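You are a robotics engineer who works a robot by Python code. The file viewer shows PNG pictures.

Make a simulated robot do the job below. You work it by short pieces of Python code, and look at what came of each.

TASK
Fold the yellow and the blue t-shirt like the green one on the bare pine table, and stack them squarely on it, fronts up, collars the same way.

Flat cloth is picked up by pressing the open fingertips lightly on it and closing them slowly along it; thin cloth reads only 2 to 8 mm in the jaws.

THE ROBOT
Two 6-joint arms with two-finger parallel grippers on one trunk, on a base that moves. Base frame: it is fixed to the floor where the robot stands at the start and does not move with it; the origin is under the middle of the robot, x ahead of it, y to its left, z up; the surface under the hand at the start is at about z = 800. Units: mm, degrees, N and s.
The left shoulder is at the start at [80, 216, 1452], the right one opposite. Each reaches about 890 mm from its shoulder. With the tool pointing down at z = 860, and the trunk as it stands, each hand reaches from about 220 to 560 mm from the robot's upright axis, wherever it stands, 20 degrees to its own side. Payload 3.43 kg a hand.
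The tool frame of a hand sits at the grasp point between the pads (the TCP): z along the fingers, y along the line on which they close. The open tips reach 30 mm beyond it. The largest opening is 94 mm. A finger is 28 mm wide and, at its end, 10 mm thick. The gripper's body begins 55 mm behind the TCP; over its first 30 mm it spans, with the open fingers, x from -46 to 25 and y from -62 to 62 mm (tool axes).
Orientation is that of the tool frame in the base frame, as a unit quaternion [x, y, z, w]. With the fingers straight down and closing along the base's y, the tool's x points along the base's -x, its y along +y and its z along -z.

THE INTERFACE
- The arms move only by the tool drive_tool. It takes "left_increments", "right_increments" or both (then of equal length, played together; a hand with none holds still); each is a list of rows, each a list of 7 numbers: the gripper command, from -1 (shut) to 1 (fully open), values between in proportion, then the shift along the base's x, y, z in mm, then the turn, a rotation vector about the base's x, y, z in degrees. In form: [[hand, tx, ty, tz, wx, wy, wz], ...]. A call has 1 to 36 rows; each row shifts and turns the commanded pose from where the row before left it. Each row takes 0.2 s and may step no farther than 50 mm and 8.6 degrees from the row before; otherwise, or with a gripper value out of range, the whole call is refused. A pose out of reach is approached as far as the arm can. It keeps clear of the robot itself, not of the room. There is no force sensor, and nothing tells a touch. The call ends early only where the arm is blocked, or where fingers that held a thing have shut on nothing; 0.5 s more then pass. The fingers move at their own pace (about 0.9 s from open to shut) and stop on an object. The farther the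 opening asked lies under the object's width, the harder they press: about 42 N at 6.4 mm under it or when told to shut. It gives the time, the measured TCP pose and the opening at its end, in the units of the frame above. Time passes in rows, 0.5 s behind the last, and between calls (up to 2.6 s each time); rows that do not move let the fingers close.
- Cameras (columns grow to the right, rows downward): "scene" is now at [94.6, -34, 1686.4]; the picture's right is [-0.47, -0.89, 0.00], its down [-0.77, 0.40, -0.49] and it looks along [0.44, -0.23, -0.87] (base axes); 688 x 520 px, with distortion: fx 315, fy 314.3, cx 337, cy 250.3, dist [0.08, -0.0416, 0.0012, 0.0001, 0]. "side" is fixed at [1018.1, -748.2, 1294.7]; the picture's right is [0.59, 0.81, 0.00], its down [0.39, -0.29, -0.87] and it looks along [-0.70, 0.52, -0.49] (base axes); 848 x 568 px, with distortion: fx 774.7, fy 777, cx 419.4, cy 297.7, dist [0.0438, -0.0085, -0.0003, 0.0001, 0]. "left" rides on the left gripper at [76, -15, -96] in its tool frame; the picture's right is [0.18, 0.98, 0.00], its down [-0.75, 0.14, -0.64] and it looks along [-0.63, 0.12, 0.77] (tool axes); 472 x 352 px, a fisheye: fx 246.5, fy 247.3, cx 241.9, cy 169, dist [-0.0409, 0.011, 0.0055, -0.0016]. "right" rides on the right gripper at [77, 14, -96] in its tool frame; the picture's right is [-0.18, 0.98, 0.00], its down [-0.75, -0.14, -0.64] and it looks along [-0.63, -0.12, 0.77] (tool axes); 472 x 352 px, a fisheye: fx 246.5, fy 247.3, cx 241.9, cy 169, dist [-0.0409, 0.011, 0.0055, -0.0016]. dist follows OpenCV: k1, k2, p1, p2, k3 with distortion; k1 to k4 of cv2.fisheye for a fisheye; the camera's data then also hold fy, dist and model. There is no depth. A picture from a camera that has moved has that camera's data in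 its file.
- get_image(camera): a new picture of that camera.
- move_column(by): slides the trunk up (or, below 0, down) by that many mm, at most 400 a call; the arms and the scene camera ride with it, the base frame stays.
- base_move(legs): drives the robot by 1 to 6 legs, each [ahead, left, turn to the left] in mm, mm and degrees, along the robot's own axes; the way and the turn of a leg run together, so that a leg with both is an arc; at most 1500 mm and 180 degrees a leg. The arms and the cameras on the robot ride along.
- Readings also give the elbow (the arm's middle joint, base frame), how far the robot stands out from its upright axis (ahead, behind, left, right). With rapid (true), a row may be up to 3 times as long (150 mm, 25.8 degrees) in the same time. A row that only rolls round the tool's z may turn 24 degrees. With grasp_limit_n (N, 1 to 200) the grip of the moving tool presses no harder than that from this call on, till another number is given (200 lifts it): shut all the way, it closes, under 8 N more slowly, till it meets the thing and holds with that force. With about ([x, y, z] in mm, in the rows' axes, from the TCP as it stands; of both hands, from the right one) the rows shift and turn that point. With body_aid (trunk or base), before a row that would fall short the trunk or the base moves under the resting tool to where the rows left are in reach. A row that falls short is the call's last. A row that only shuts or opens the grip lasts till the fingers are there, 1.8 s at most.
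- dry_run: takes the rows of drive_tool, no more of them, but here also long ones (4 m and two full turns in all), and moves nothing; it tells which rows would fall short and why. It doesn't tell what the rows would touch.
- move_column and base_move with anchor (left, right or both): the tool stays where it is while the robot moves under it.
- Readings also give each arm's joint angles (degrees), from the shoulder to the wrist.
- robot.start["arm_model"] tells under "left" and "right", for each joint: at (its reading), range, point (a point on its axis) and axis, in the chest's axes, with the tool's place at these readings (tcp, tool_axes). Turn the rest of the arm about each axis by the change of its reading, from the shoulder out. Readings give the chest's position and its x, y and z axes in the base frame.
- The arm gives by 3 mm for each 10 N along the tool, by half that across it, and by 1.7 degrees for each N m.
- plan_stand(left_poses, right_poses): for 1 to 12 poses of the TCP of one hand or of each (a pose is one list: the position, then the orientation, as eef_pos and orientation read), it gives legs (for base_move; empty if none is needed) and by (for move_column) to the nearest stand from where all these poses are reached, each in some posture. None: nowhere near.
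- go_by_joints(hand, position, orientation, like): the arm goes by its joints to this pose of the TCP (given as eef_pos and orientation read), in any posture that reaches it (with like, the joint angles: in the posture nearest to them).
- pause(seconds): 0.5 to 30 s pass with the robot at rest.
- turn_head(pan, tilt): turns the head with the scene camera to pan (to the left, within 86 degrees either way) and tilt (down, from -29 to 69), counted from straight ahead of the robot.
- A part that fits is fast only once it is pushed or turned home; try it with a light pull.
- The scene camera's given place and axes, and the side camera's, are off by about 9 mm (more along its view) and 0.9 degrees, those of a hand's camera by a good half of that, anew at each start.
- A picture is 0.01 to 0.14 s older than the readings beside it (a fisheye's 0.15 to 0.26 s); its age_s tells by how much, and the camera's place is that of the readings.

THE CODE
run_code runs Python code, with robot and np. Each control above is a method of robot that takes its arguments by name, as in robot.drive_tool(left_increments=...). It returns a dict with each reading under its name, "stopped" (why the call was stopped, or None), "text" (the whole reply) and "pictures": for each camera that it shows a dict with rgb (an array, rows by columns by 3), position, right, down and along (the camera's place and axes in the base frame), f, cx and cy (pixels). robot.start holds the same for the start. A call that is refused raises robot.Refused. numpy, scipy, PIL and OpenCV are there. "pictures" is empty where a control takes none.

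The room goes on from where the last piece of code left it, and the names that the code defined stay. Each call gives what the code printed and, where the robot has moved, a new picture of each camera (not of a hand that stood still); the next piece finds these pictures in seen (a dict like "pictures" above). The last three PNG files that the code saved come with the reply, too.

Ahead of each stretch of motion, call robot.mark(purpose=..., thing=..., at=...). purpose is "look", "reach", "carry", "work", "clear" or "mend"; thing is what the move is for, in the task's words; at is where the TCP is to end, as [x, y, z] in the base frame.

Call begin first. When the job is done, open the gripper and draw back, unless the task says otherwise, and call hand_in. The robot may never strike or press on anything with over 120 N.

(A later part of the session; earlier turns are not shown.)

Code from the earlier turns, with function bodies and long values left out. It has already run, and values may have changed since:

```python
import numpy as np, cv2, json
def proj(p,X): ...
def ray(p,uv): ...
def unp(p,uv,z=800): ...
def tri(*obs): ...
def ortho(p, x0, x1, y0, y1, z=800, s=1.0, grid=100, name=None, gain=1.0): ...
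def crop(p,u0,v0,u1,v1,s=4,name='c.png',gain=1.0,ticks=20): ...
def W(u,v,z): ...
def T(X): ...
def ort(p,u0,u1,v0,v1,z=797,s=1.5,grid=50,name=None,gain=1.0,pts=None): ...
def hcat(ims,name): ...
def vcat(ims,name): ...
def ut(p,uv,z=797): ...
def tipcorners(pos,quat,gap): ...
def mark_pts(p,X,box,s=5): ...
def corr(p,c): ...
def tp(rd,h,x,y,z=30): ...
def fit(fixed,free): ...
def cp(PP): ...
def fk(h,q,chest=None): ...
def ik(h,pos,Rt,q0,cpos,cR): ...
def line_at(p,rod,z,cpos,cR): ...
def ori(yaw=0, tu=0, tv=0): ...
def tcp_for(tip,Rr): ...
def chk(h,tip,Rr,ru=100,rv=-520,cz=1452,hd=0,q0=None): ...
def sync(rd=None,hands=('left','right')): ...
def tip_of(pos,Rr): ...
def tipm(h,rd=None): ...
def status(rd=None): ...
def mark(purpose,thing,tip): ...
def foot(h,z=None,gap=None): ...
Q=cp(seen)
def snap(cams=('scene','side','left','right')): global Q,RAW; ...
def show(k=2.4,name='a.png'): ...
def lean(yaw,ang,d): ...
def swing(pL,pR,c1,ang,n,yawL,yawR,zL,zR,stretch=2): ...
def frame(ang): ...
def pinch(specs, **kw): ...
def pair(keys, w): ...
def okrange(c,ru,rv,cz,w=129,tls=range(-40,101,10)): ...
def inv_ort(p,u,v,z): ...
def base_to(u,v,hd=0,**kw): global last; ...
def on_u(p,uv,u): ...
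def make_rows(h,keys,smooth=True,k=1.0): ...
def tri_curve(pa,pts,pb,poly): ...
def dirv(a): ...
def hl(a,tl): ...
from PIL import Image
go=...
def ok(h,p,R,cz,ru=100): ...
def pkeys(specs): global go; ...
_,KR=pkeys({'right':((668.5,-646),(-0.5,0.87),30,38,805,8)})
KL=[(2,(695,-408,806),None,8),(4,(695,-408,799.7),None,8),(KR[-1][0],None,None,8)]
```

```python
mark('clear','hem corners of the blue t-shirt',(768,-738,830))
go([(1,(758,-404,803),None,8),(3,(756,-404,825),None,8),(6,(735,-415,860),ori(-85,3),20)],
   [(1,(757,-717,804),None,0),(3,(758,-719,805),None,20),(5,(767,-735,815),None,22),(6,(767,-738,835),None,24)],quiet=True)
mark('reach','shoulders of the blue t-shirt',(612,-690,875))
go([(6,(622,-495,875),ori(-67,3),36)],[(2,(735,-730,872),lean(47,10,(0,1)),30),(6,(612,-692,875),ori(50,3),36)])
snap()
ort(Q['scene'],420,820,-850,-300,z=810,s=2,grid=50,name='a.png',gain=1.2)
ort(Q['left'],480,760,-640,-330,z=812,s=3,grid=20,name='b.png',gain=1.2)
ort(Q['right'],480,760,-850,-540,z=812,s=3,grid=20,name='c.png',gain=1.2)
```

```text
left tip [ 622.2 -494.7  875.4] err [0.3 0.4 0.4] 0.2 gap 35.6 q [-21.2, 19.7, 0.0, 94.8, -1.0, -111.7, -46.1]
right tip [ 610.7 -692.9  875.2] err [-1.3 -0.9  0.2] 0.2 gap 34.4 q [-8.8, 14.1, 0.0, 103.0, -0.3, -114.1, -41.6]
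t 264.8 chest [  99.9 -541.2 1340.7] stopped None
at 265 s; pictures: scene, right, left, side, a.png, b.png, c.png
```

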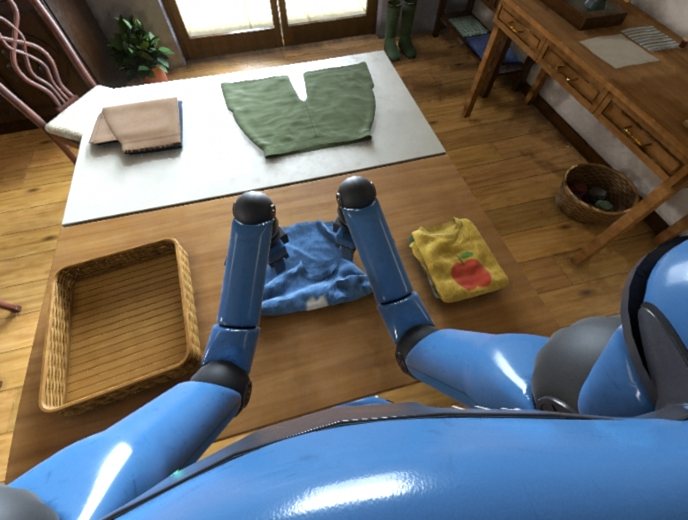

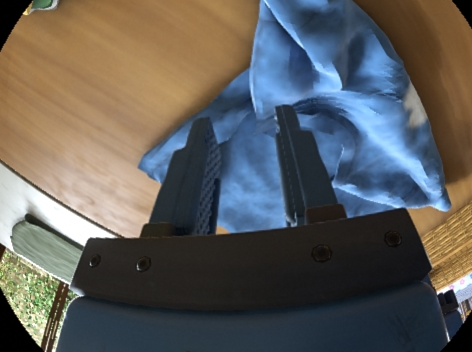

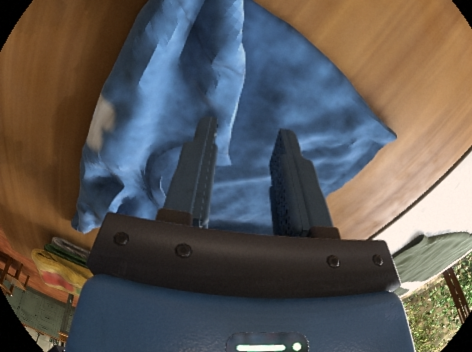

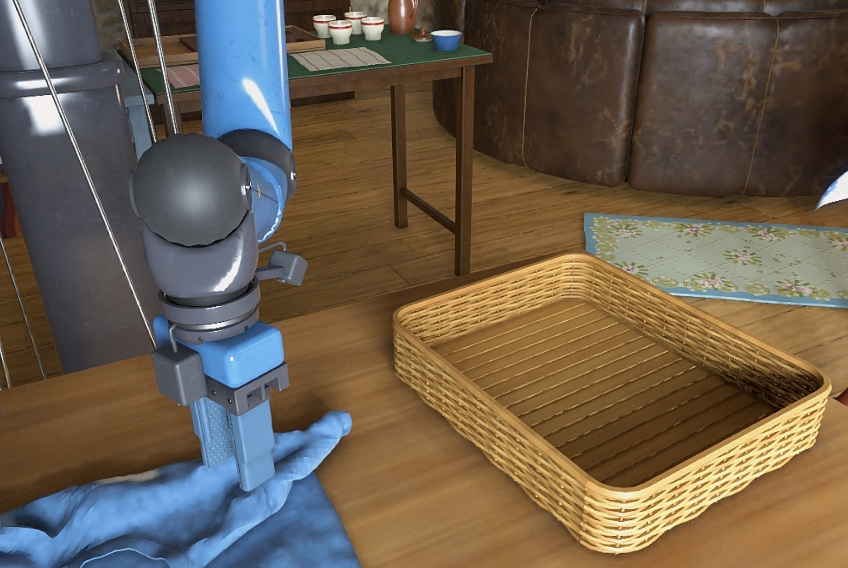

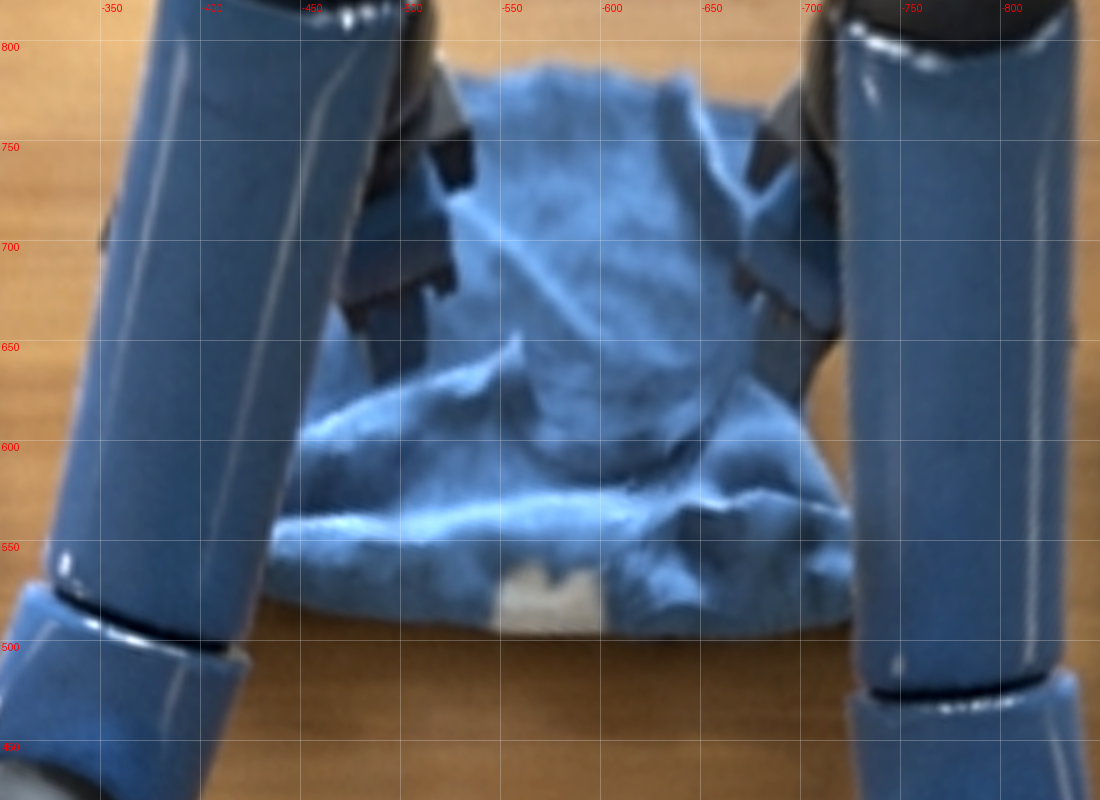

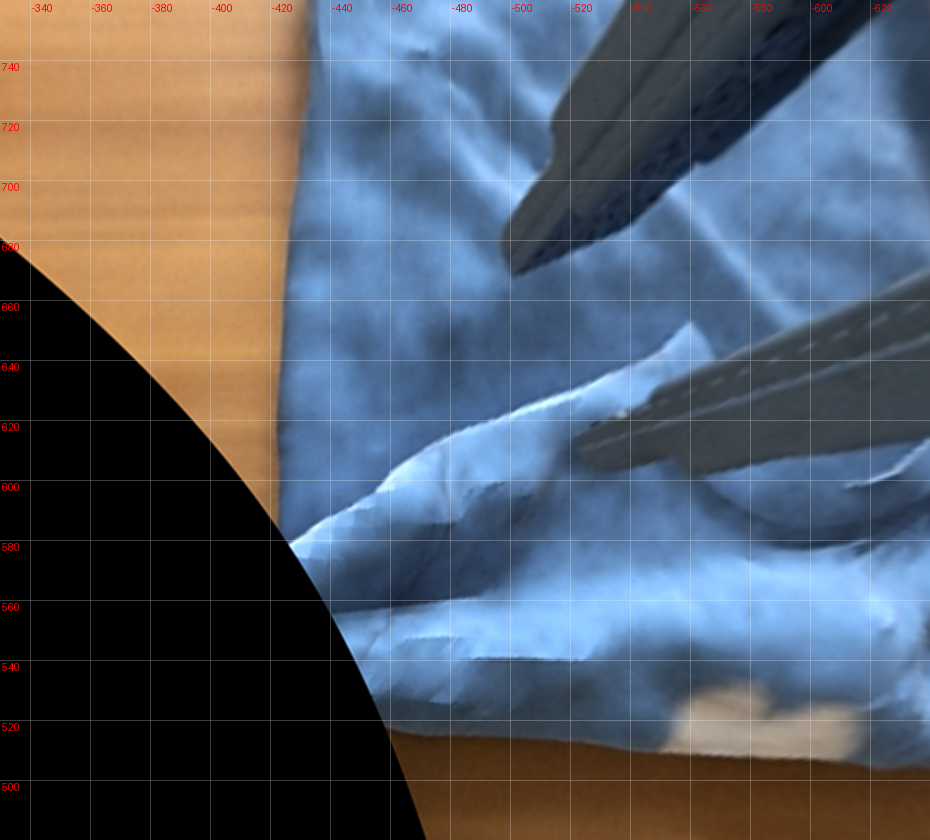

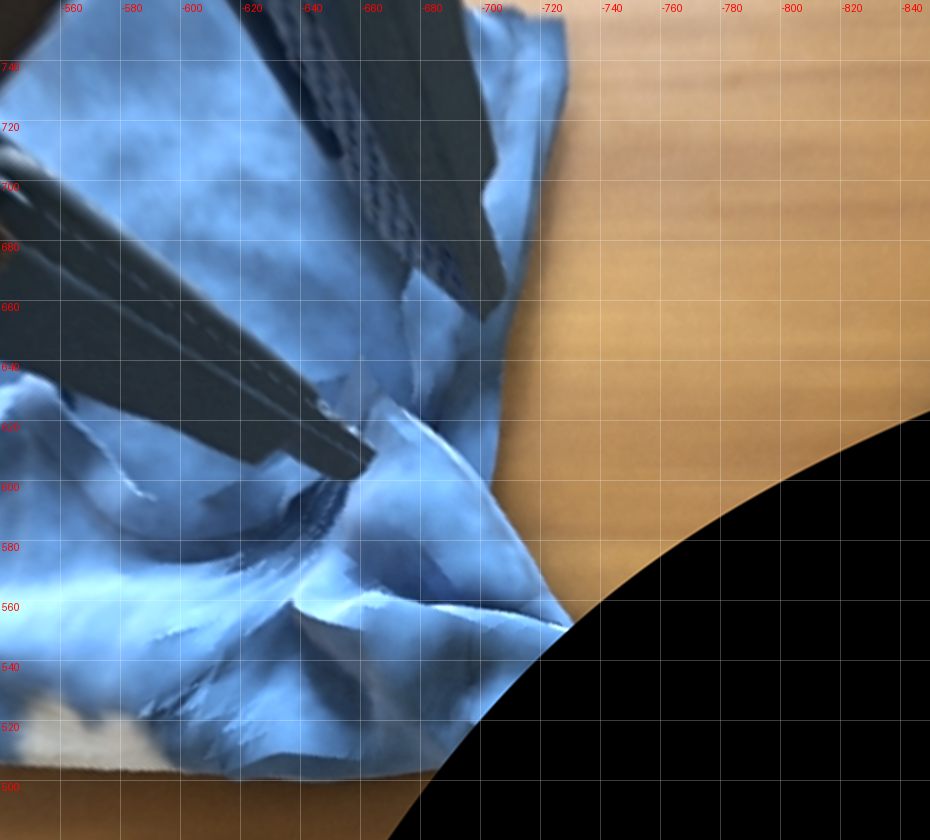

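```python
a=ort(Q['left'],480,820,-660,-340,z=803,s=2.5,grid=20,gain=1.2)
b=ort(Q['right'],480,820,-800,-480,z=803,s=2.5,grid=20,gain=1.2)
hcat([a,b],'a.png')
a=crop(Q['left'],130,0,420,240,s=4,name='b.png',gain=1.3)
b=crop(Q['right'],120,0,460,240,s=4,name='c.png',gain=1.3)
```

```text
at 265 s; pictures: a.png, b.png, c.png
```

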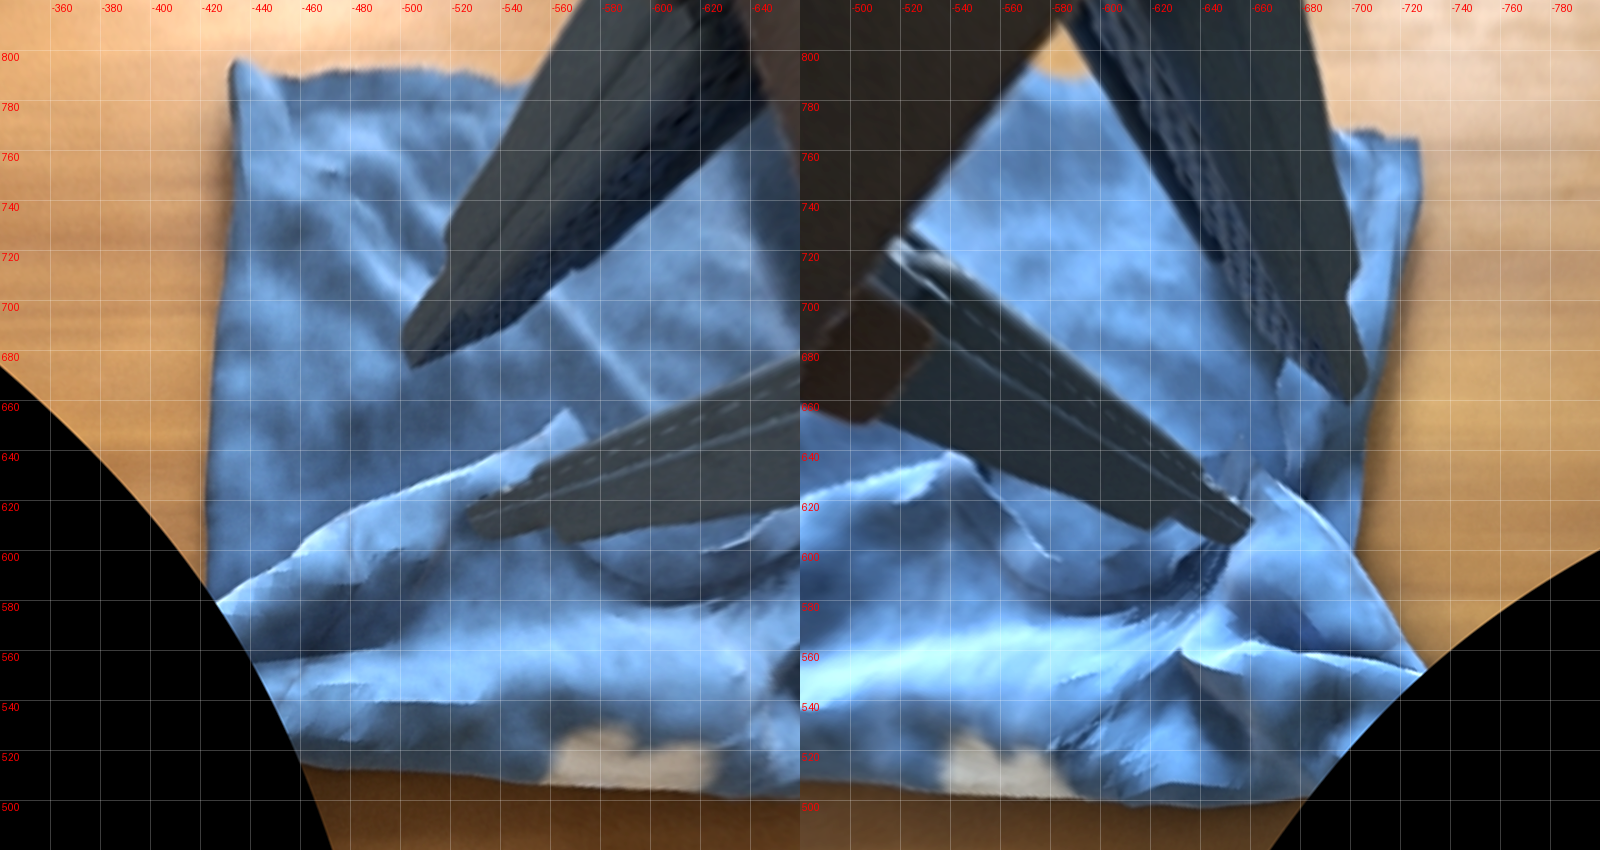

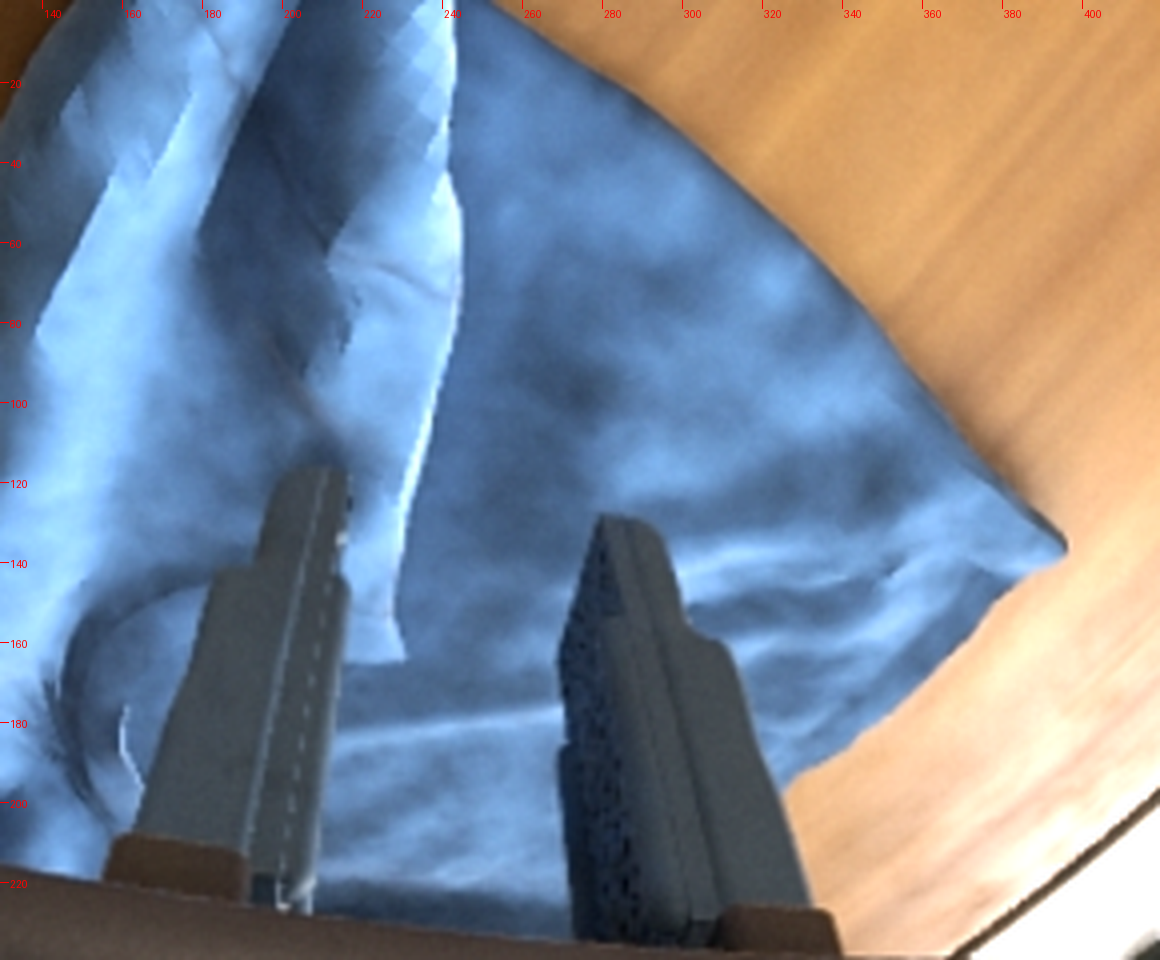

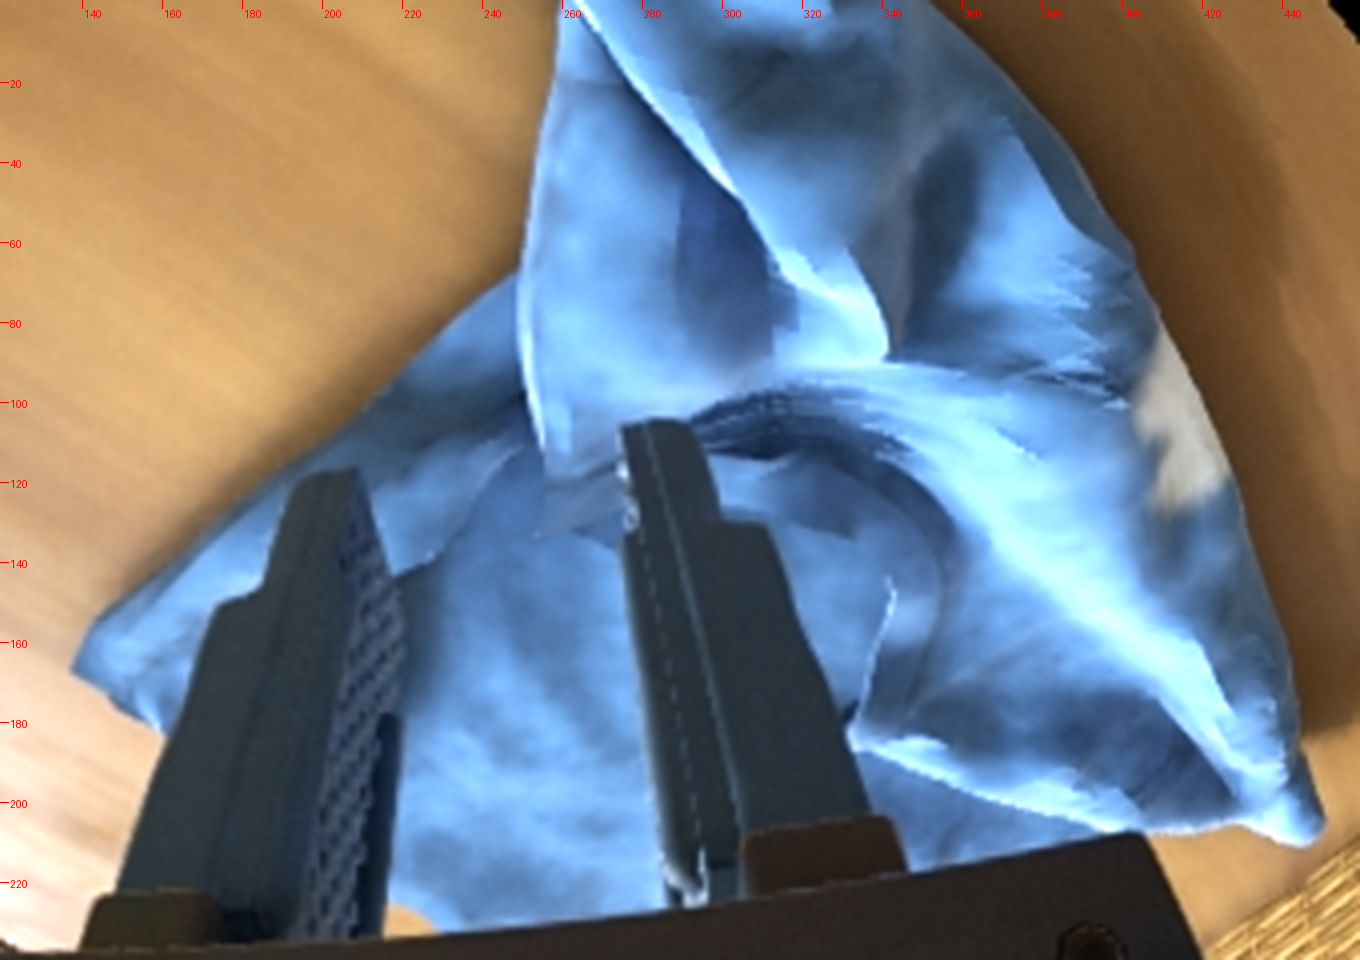

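```python
mark('reach','shoulders of the blue t-shirt',(614,-511,808))
nL=np.array([0.92,0.39]); nR=np.array([0.68,-0.73])
EL=np.array([624,-507.]); ER=np.array([603,-693.])
cL=EL-10*nL; cR=ER-11*nR
RL=lean(-67,3,-nL); RR=lean(43,3,-nR)
def P(c,z): return (c[0],c[1],z)
L=[(3,P(cL,830),RL,34),(5,P(cL,807.5),RL,34),(6,None,None,29),(10,P(cL-2*nL,807.5),RL,13),(11,None,None,0),(14,None,None,0)]
R=[(3,P(cR,830),RR,34),(5,P(cR,808),RR,34),(6,None,None,29),(10,P(cR-2*nR,808),RR,13),(11,None,None,0),(14,None,None,0)]
go(L,R,smooth=False)
mark('work','unfold the collar part of the blue t-shirt',(590,-512,862))
go([(4,(592,-510,862),ori(-72,6),0)],[(4,(578,-688,858),ori(55,6),0)])
snap()
ort(Q['scene'],420,820,-850,-300,z=810,s=2,grid=50,name='a.png',gain=1.2)
```

```text
Traceback (most recent call last):
  File "code99", line 9, in <module>
    go(L,R,smooth=False)
    ~~^^^^^^^^^^^^^^^^^^
  File "code72", line 25, in go
    if kk: rows,e,g=make_rows(h,kk,smooth,k); a[h+'_increments']=rows; ends[h]=(e,g)
                    ~~~~~~~~~^^^^^^^^^^^^^^^
  File "code72", line 14, in make_rows
    RR=Slerp(t,R.concatenate(Rs))(ts); G=np.interp(ts,t,gs)
               ^^^^^^^^^^^^^
AttributeError: 'list' object has no attribute 'concatenate'
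at 265 s; pictures: none, as the robot has not moved
```

```python
from scipy.spatial.transform import Rotation
KR=R; KL=L; R=Rotation
import types
used=set()
def names(c):
    s=set(c.co_names)
    for k in c.co_consts:
        if isinstance(k,types.CodeType): s|=names(k)
    return s
for n,f in list(globals().items()):
    if isinstance(f,types.FunctionType) and f.__code__.co_filename.startswith('code'):
        hit=names(f.__code__)&{'P','L','a','b','c','Rr','ok','RL','RR','EL','ER','cL','cR','nL','nR','KL','KR','k','f','n'}
        if hit: print(n,hit)
go(KL,KR,smooth=False)
mark('work','unfold the collar part of the blue t-shirt',(590,-512,862))
go([(4,(592,-510,862),ori(-72,6),0)],[(4,(578,-688,858),ori(55,6),0)])
snap()
ort(Q['scene'],420,820,-850,-300,z=810,s=2,grid=50,name='a.png',gain=1.2)
```

```text
left tip [ 613.1 -511.3  807.7] err [0.  0.5 0.2] 0.3 gap 4.0 q [-22.0, 20.3, 0.0, 81.6, 2.3, -103.8, -44.4]
right tip [ 594.3 -683.8  808.5] err [ 0.2 -0.5  0.4] 0.5 gap 4.4 q [-8.5, 12.2, 0.0, 93.2, 3.0, -107.2, -34.0]
t 275.0 chest [  99.9 -541.1 1340.7] stopped None
left tip [ 591.8 -509.5  862.9] err [-0.1  0.7  0.9] 0.4 gap 4.0 q [-25.0, 14.0, 0.0, 100.6, -2.2, -109.0, -47.8]
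right tip [ 577.4 -688.   857.7] err [-0.5 -0.1 -0.3] 0.3 gap 4.4 q [-10.4, 6.7, 0.0, 109.4, -0.8, -110.3, -45.2]
t 276.5 chest [  99.7 -541.2 1340.7] stopped None
at 277 s; pictures: scene, right, left, side, a.png
```

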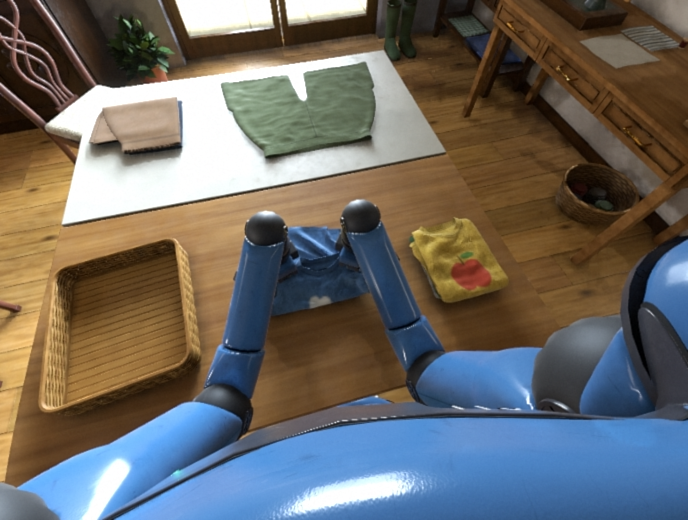

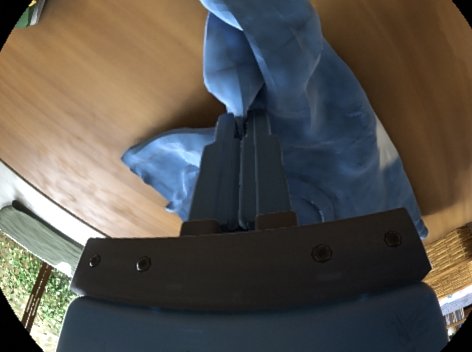

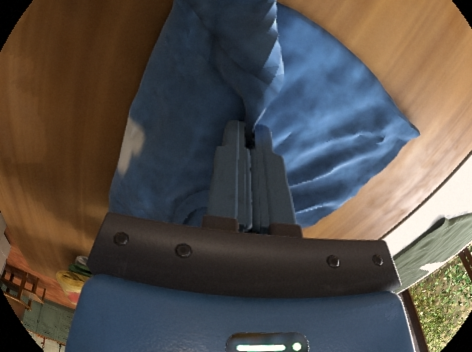

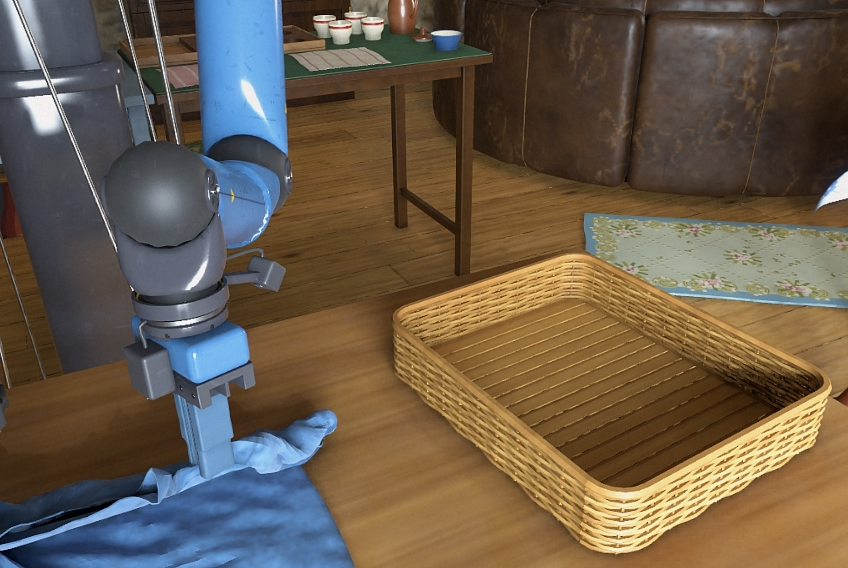

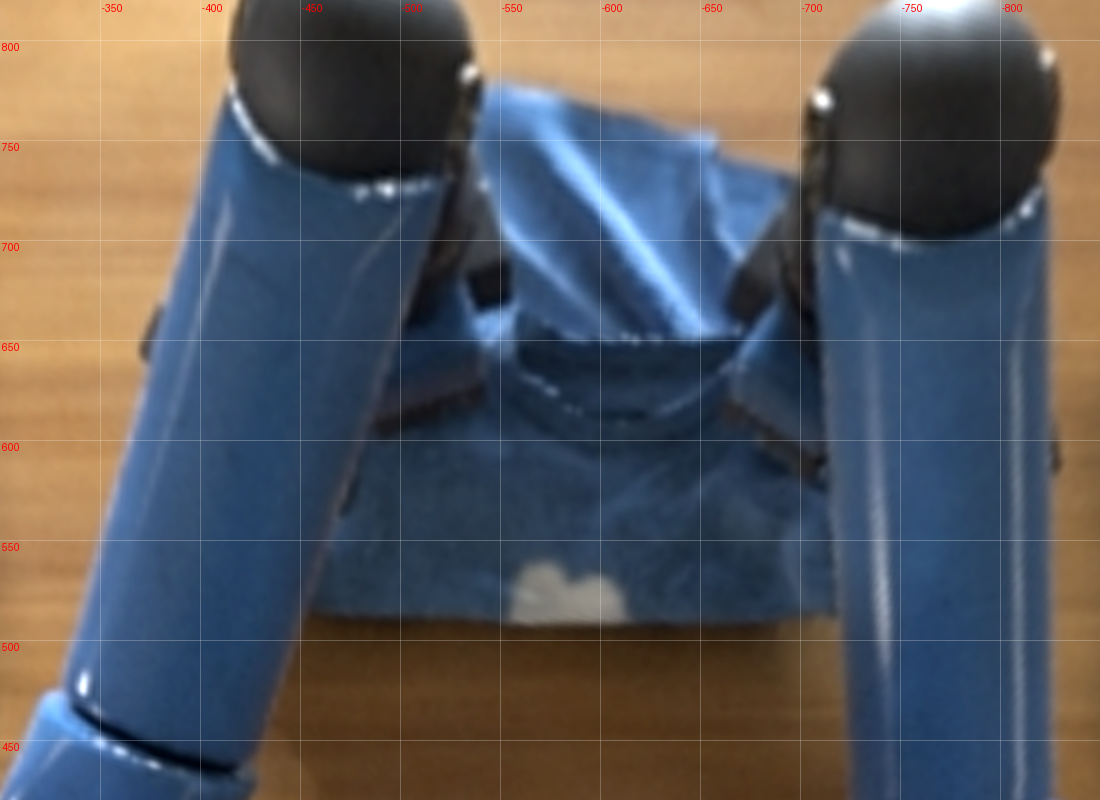

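```python
crop(Q['right'],100,0,440,250,s=4,name='a.png',gain=1.4)
crop(Q['side'],0,380,380,568,s=3.5,name='b.png',gain=1.3)
crop(Q['left'],100,0,440,250,s=4,name='c.png',gain=1.4)
```

```text
at 277 s; pictures: a.png, b.png, c.png
```

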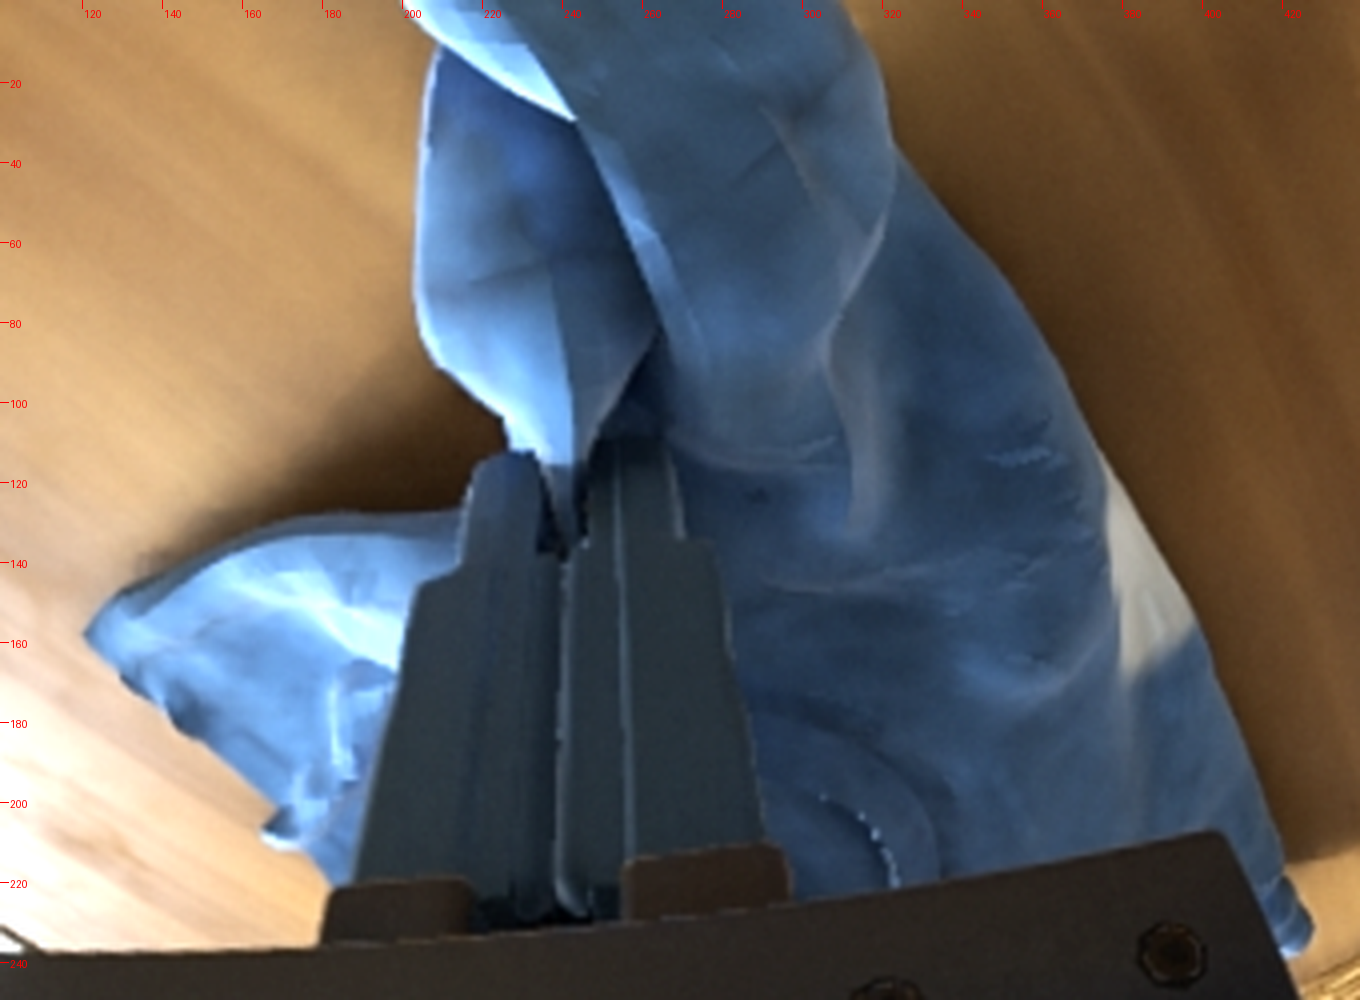

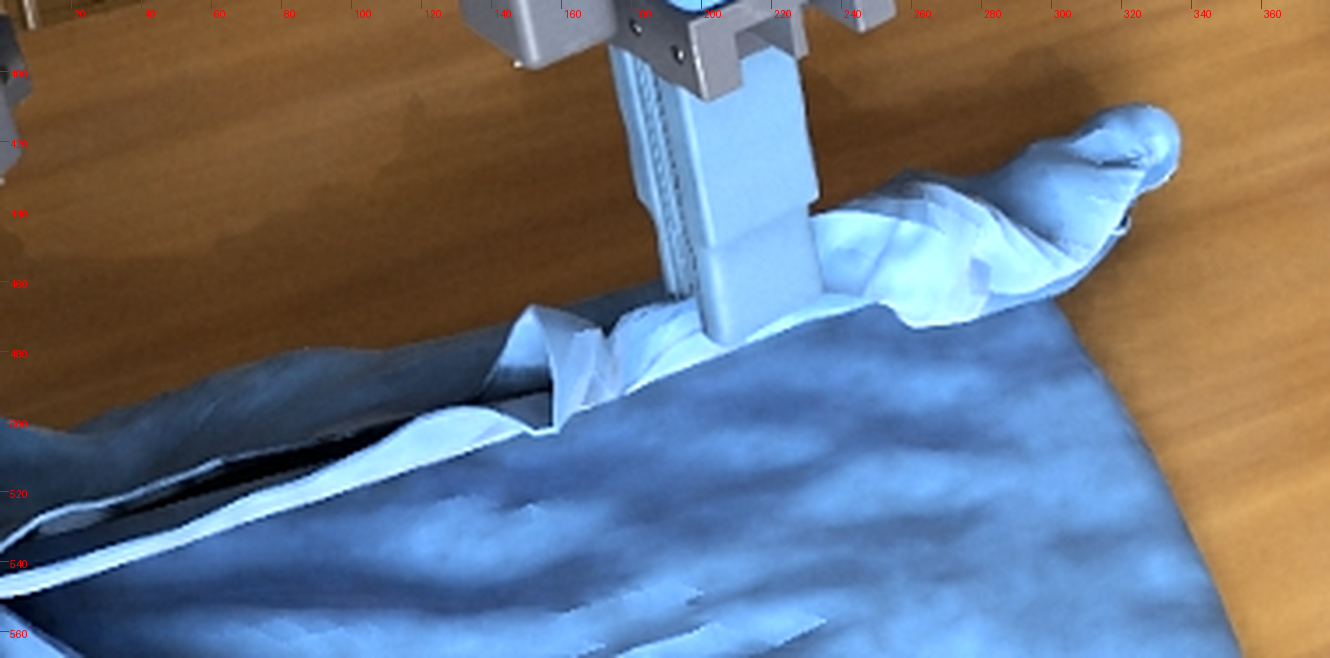

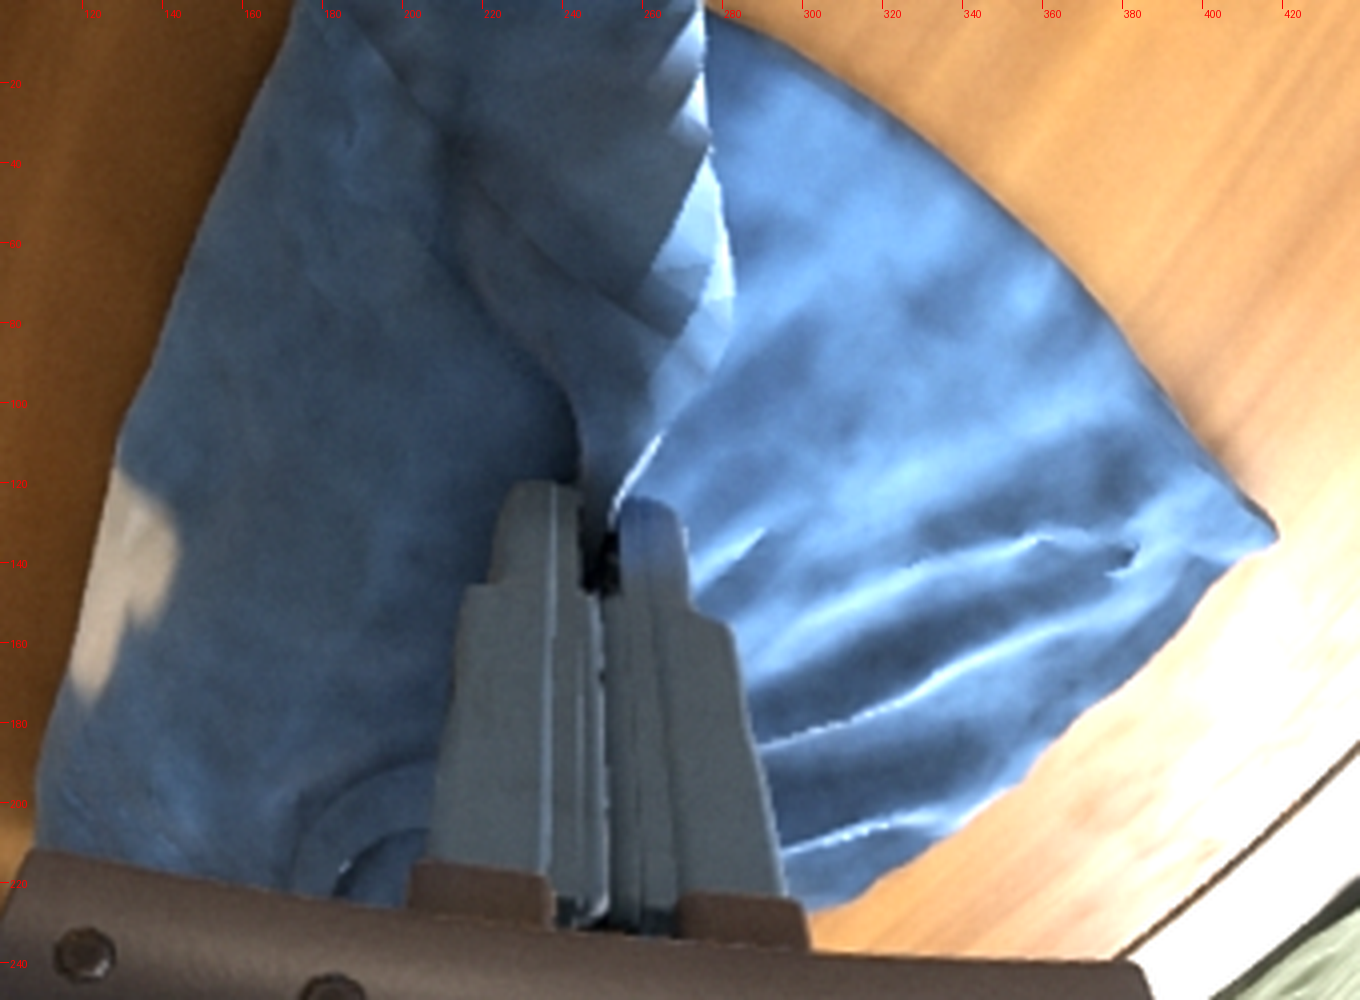

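```python
mark('mend','free the body of the blue t-shirt from the right pinch',(582,-691,850))
go(None,[(1,(582,-691,851),None,0),(3,None,None,34),(4,None,None,34)])
snap()
crop(Q['right'],100,0,440,250,s=4,name='a.png',gain=1.4)
crop(Q['side'],0,380,380,568,s=3.5,name='b.png',gain=1.3)
ort(Q['scene'],420,820,-850,-300,z=810,s=2,grid=50,name='c.png',gain=1.2)
```

```text
left tip [ 592.4 -509.6  862. ] err [ 0.5  0.5 -0. ] 0.4 gap 3.6 q [-25.0, 14.1, 0.0, 100.3, -2.3, -109.0, -47.8]
right tip [ 581.4 -691.8  851. ] err [-0.5 -0.9 -0. ] 0.4 gap 34.4 q [-9.7, 6.8, 0.0, 108.0, -0.6, -109.0, -45.7]
t 279.5 chest [ 100.2 -541.3 1340.7] stopped None
at 280 s; pictures: scene, right, side, a.png, b.png, c.png
```

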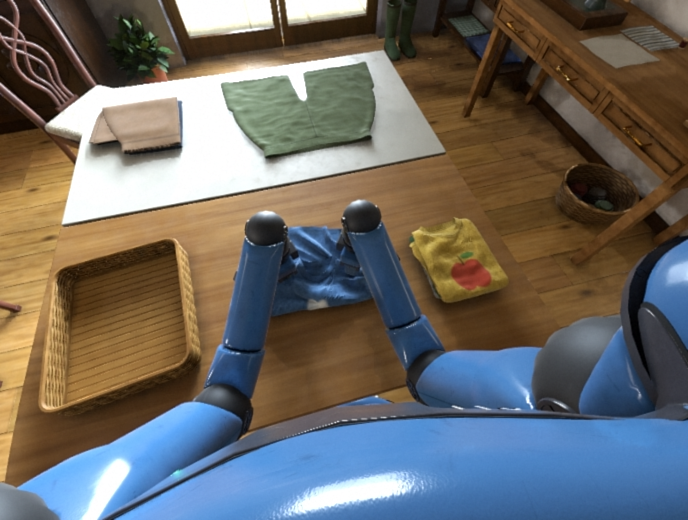

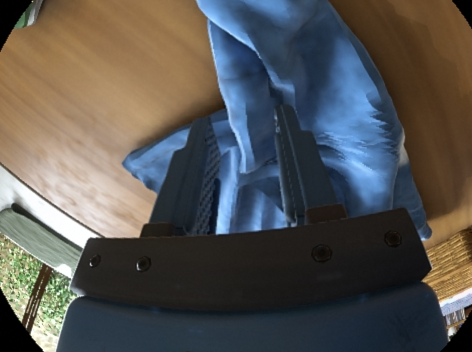

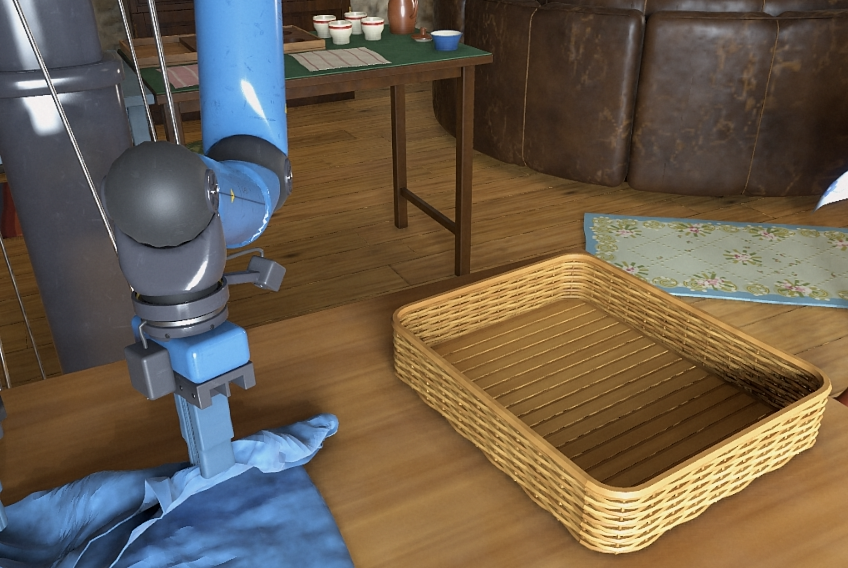

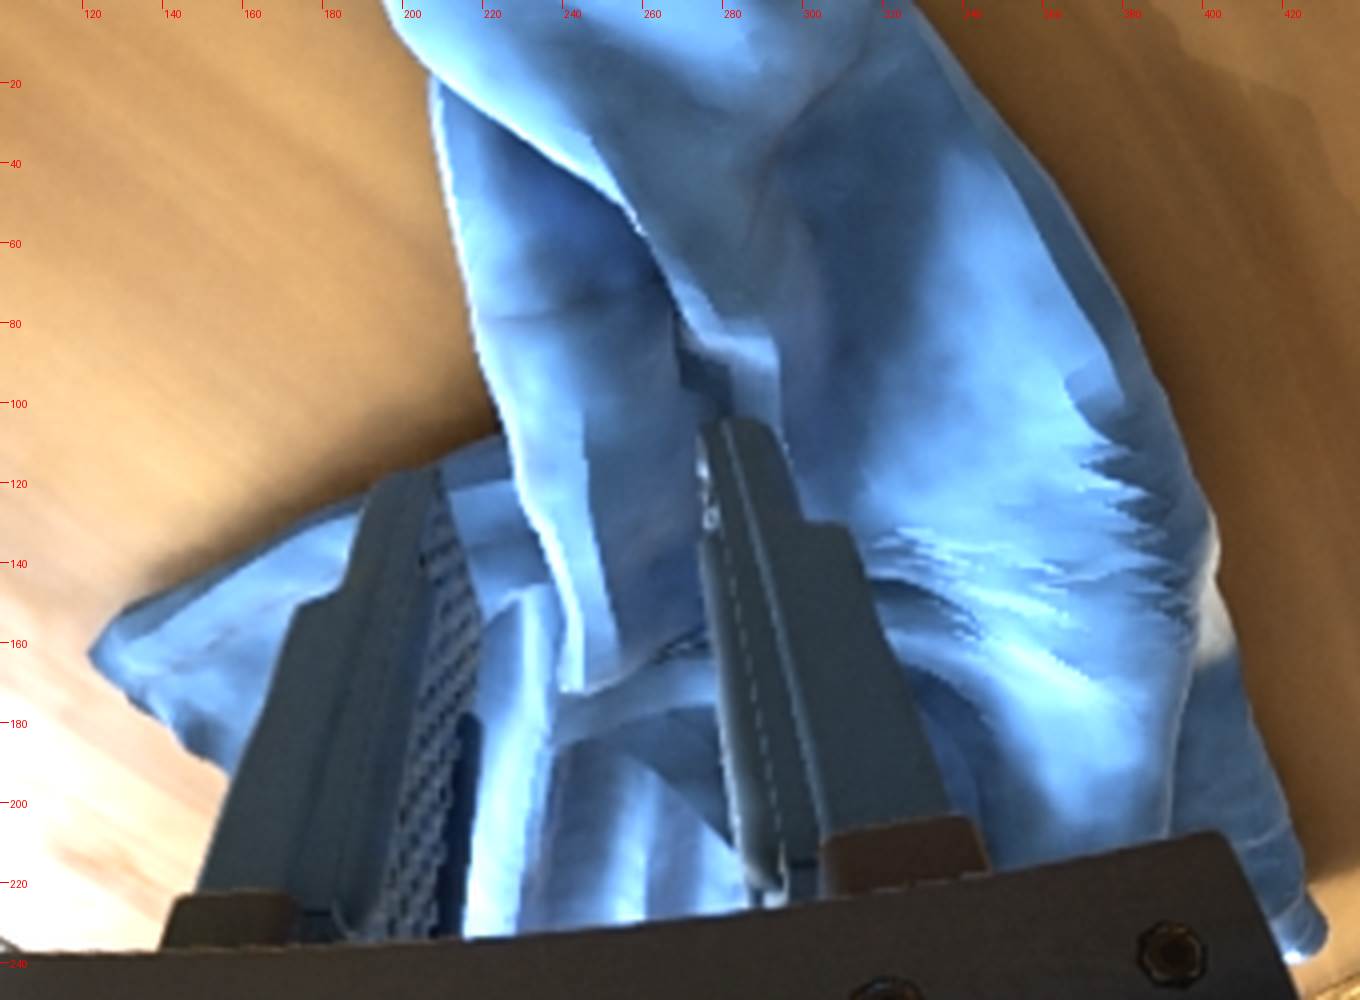

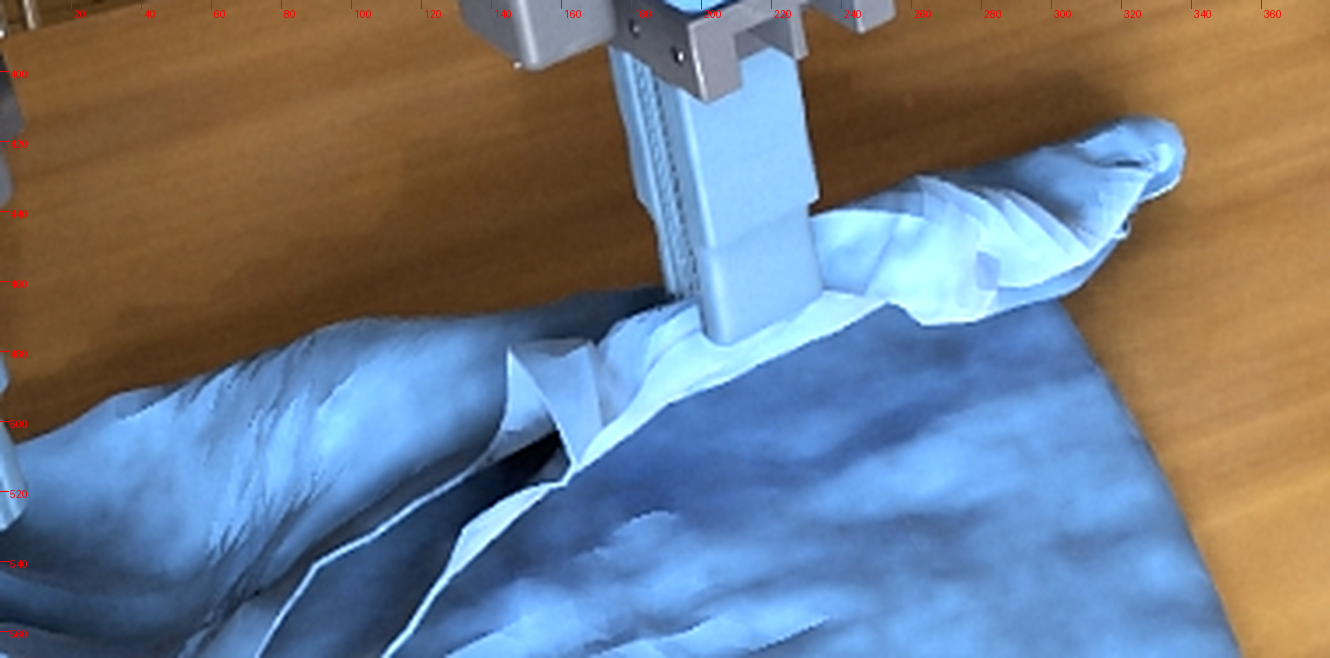

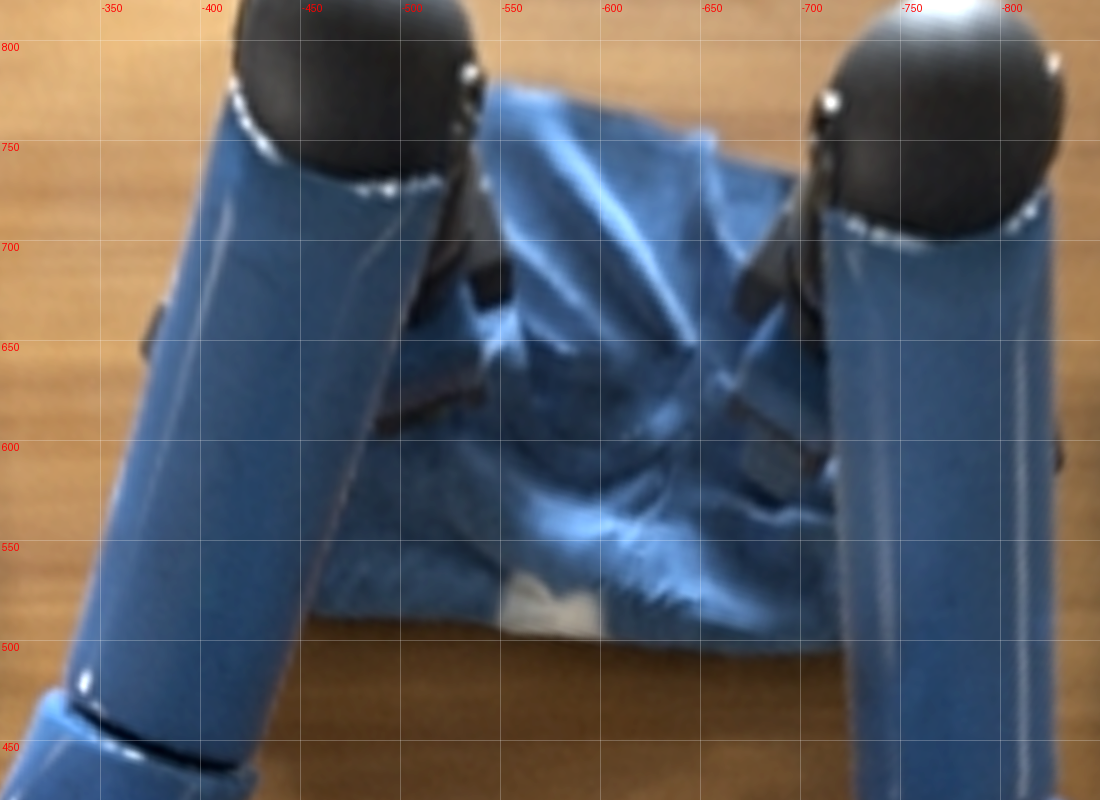

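```python
a=ort(Q['right'],490,680,-790,-620,z=803,s=4,grid=20,gain=1.3)
b=ort(Q['right'],490,680,-790,-620,z=820,s=4,grid=20,gain=1.3)
hcat([a,b],'a.png')
for px in [(208,20),(218,78),(228,118),(241,172),(225,108),(258,55)]:
    print(px,[np.round(ut(Q['right'],px,z)[:2]) for z in (802,812,822,832)])
print(np.round(T(np.array(Q['right']['position']))))
```

```text
(208, 20) [array([[ 561., -750.,  802.]]), array([[ 558., -750.,  812.]]), array([[ 556., -749.,  822.]]), array([[ 553., -749.,  832.]])]
(218, 78) [array([[ 589., -716.,  802.]]), array([[ 584., -718.,  812.]]), array([[ 580., -720.,  822.]]), array([[ 576., -722.,  832.]])]
(228, 118) [array([[ 609., -688.,  802.]]), array([[ 604., -692.,  812.]]), array([[ 598., -695.,  822.]]), array([[ 592., -698.,  832.]])]
(241, 172) [array([[ 645., -640.,  802.]]), array([[ 637., -646.,  812.]]), array([[ 629., -652.,  822.]]), array([[ 621., -659.,  832.]])]
(225, 108) [array([[ 604., -696.,  802.]]), array([[ 599., -699.,  812.]]), array([[ 594., -702.,  822.]]), array([[ 588., -705.,  832.]])]
(258, 55) [array([[ 556., -709.,  802.]]), array([[ 554., -711.,  812.]]), array([[ 552., -714.,  822.]]), array([[ 549., -716.,  832.]])]
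[ 518. -745.  963.]
at 280 s; pictures: a.png
```

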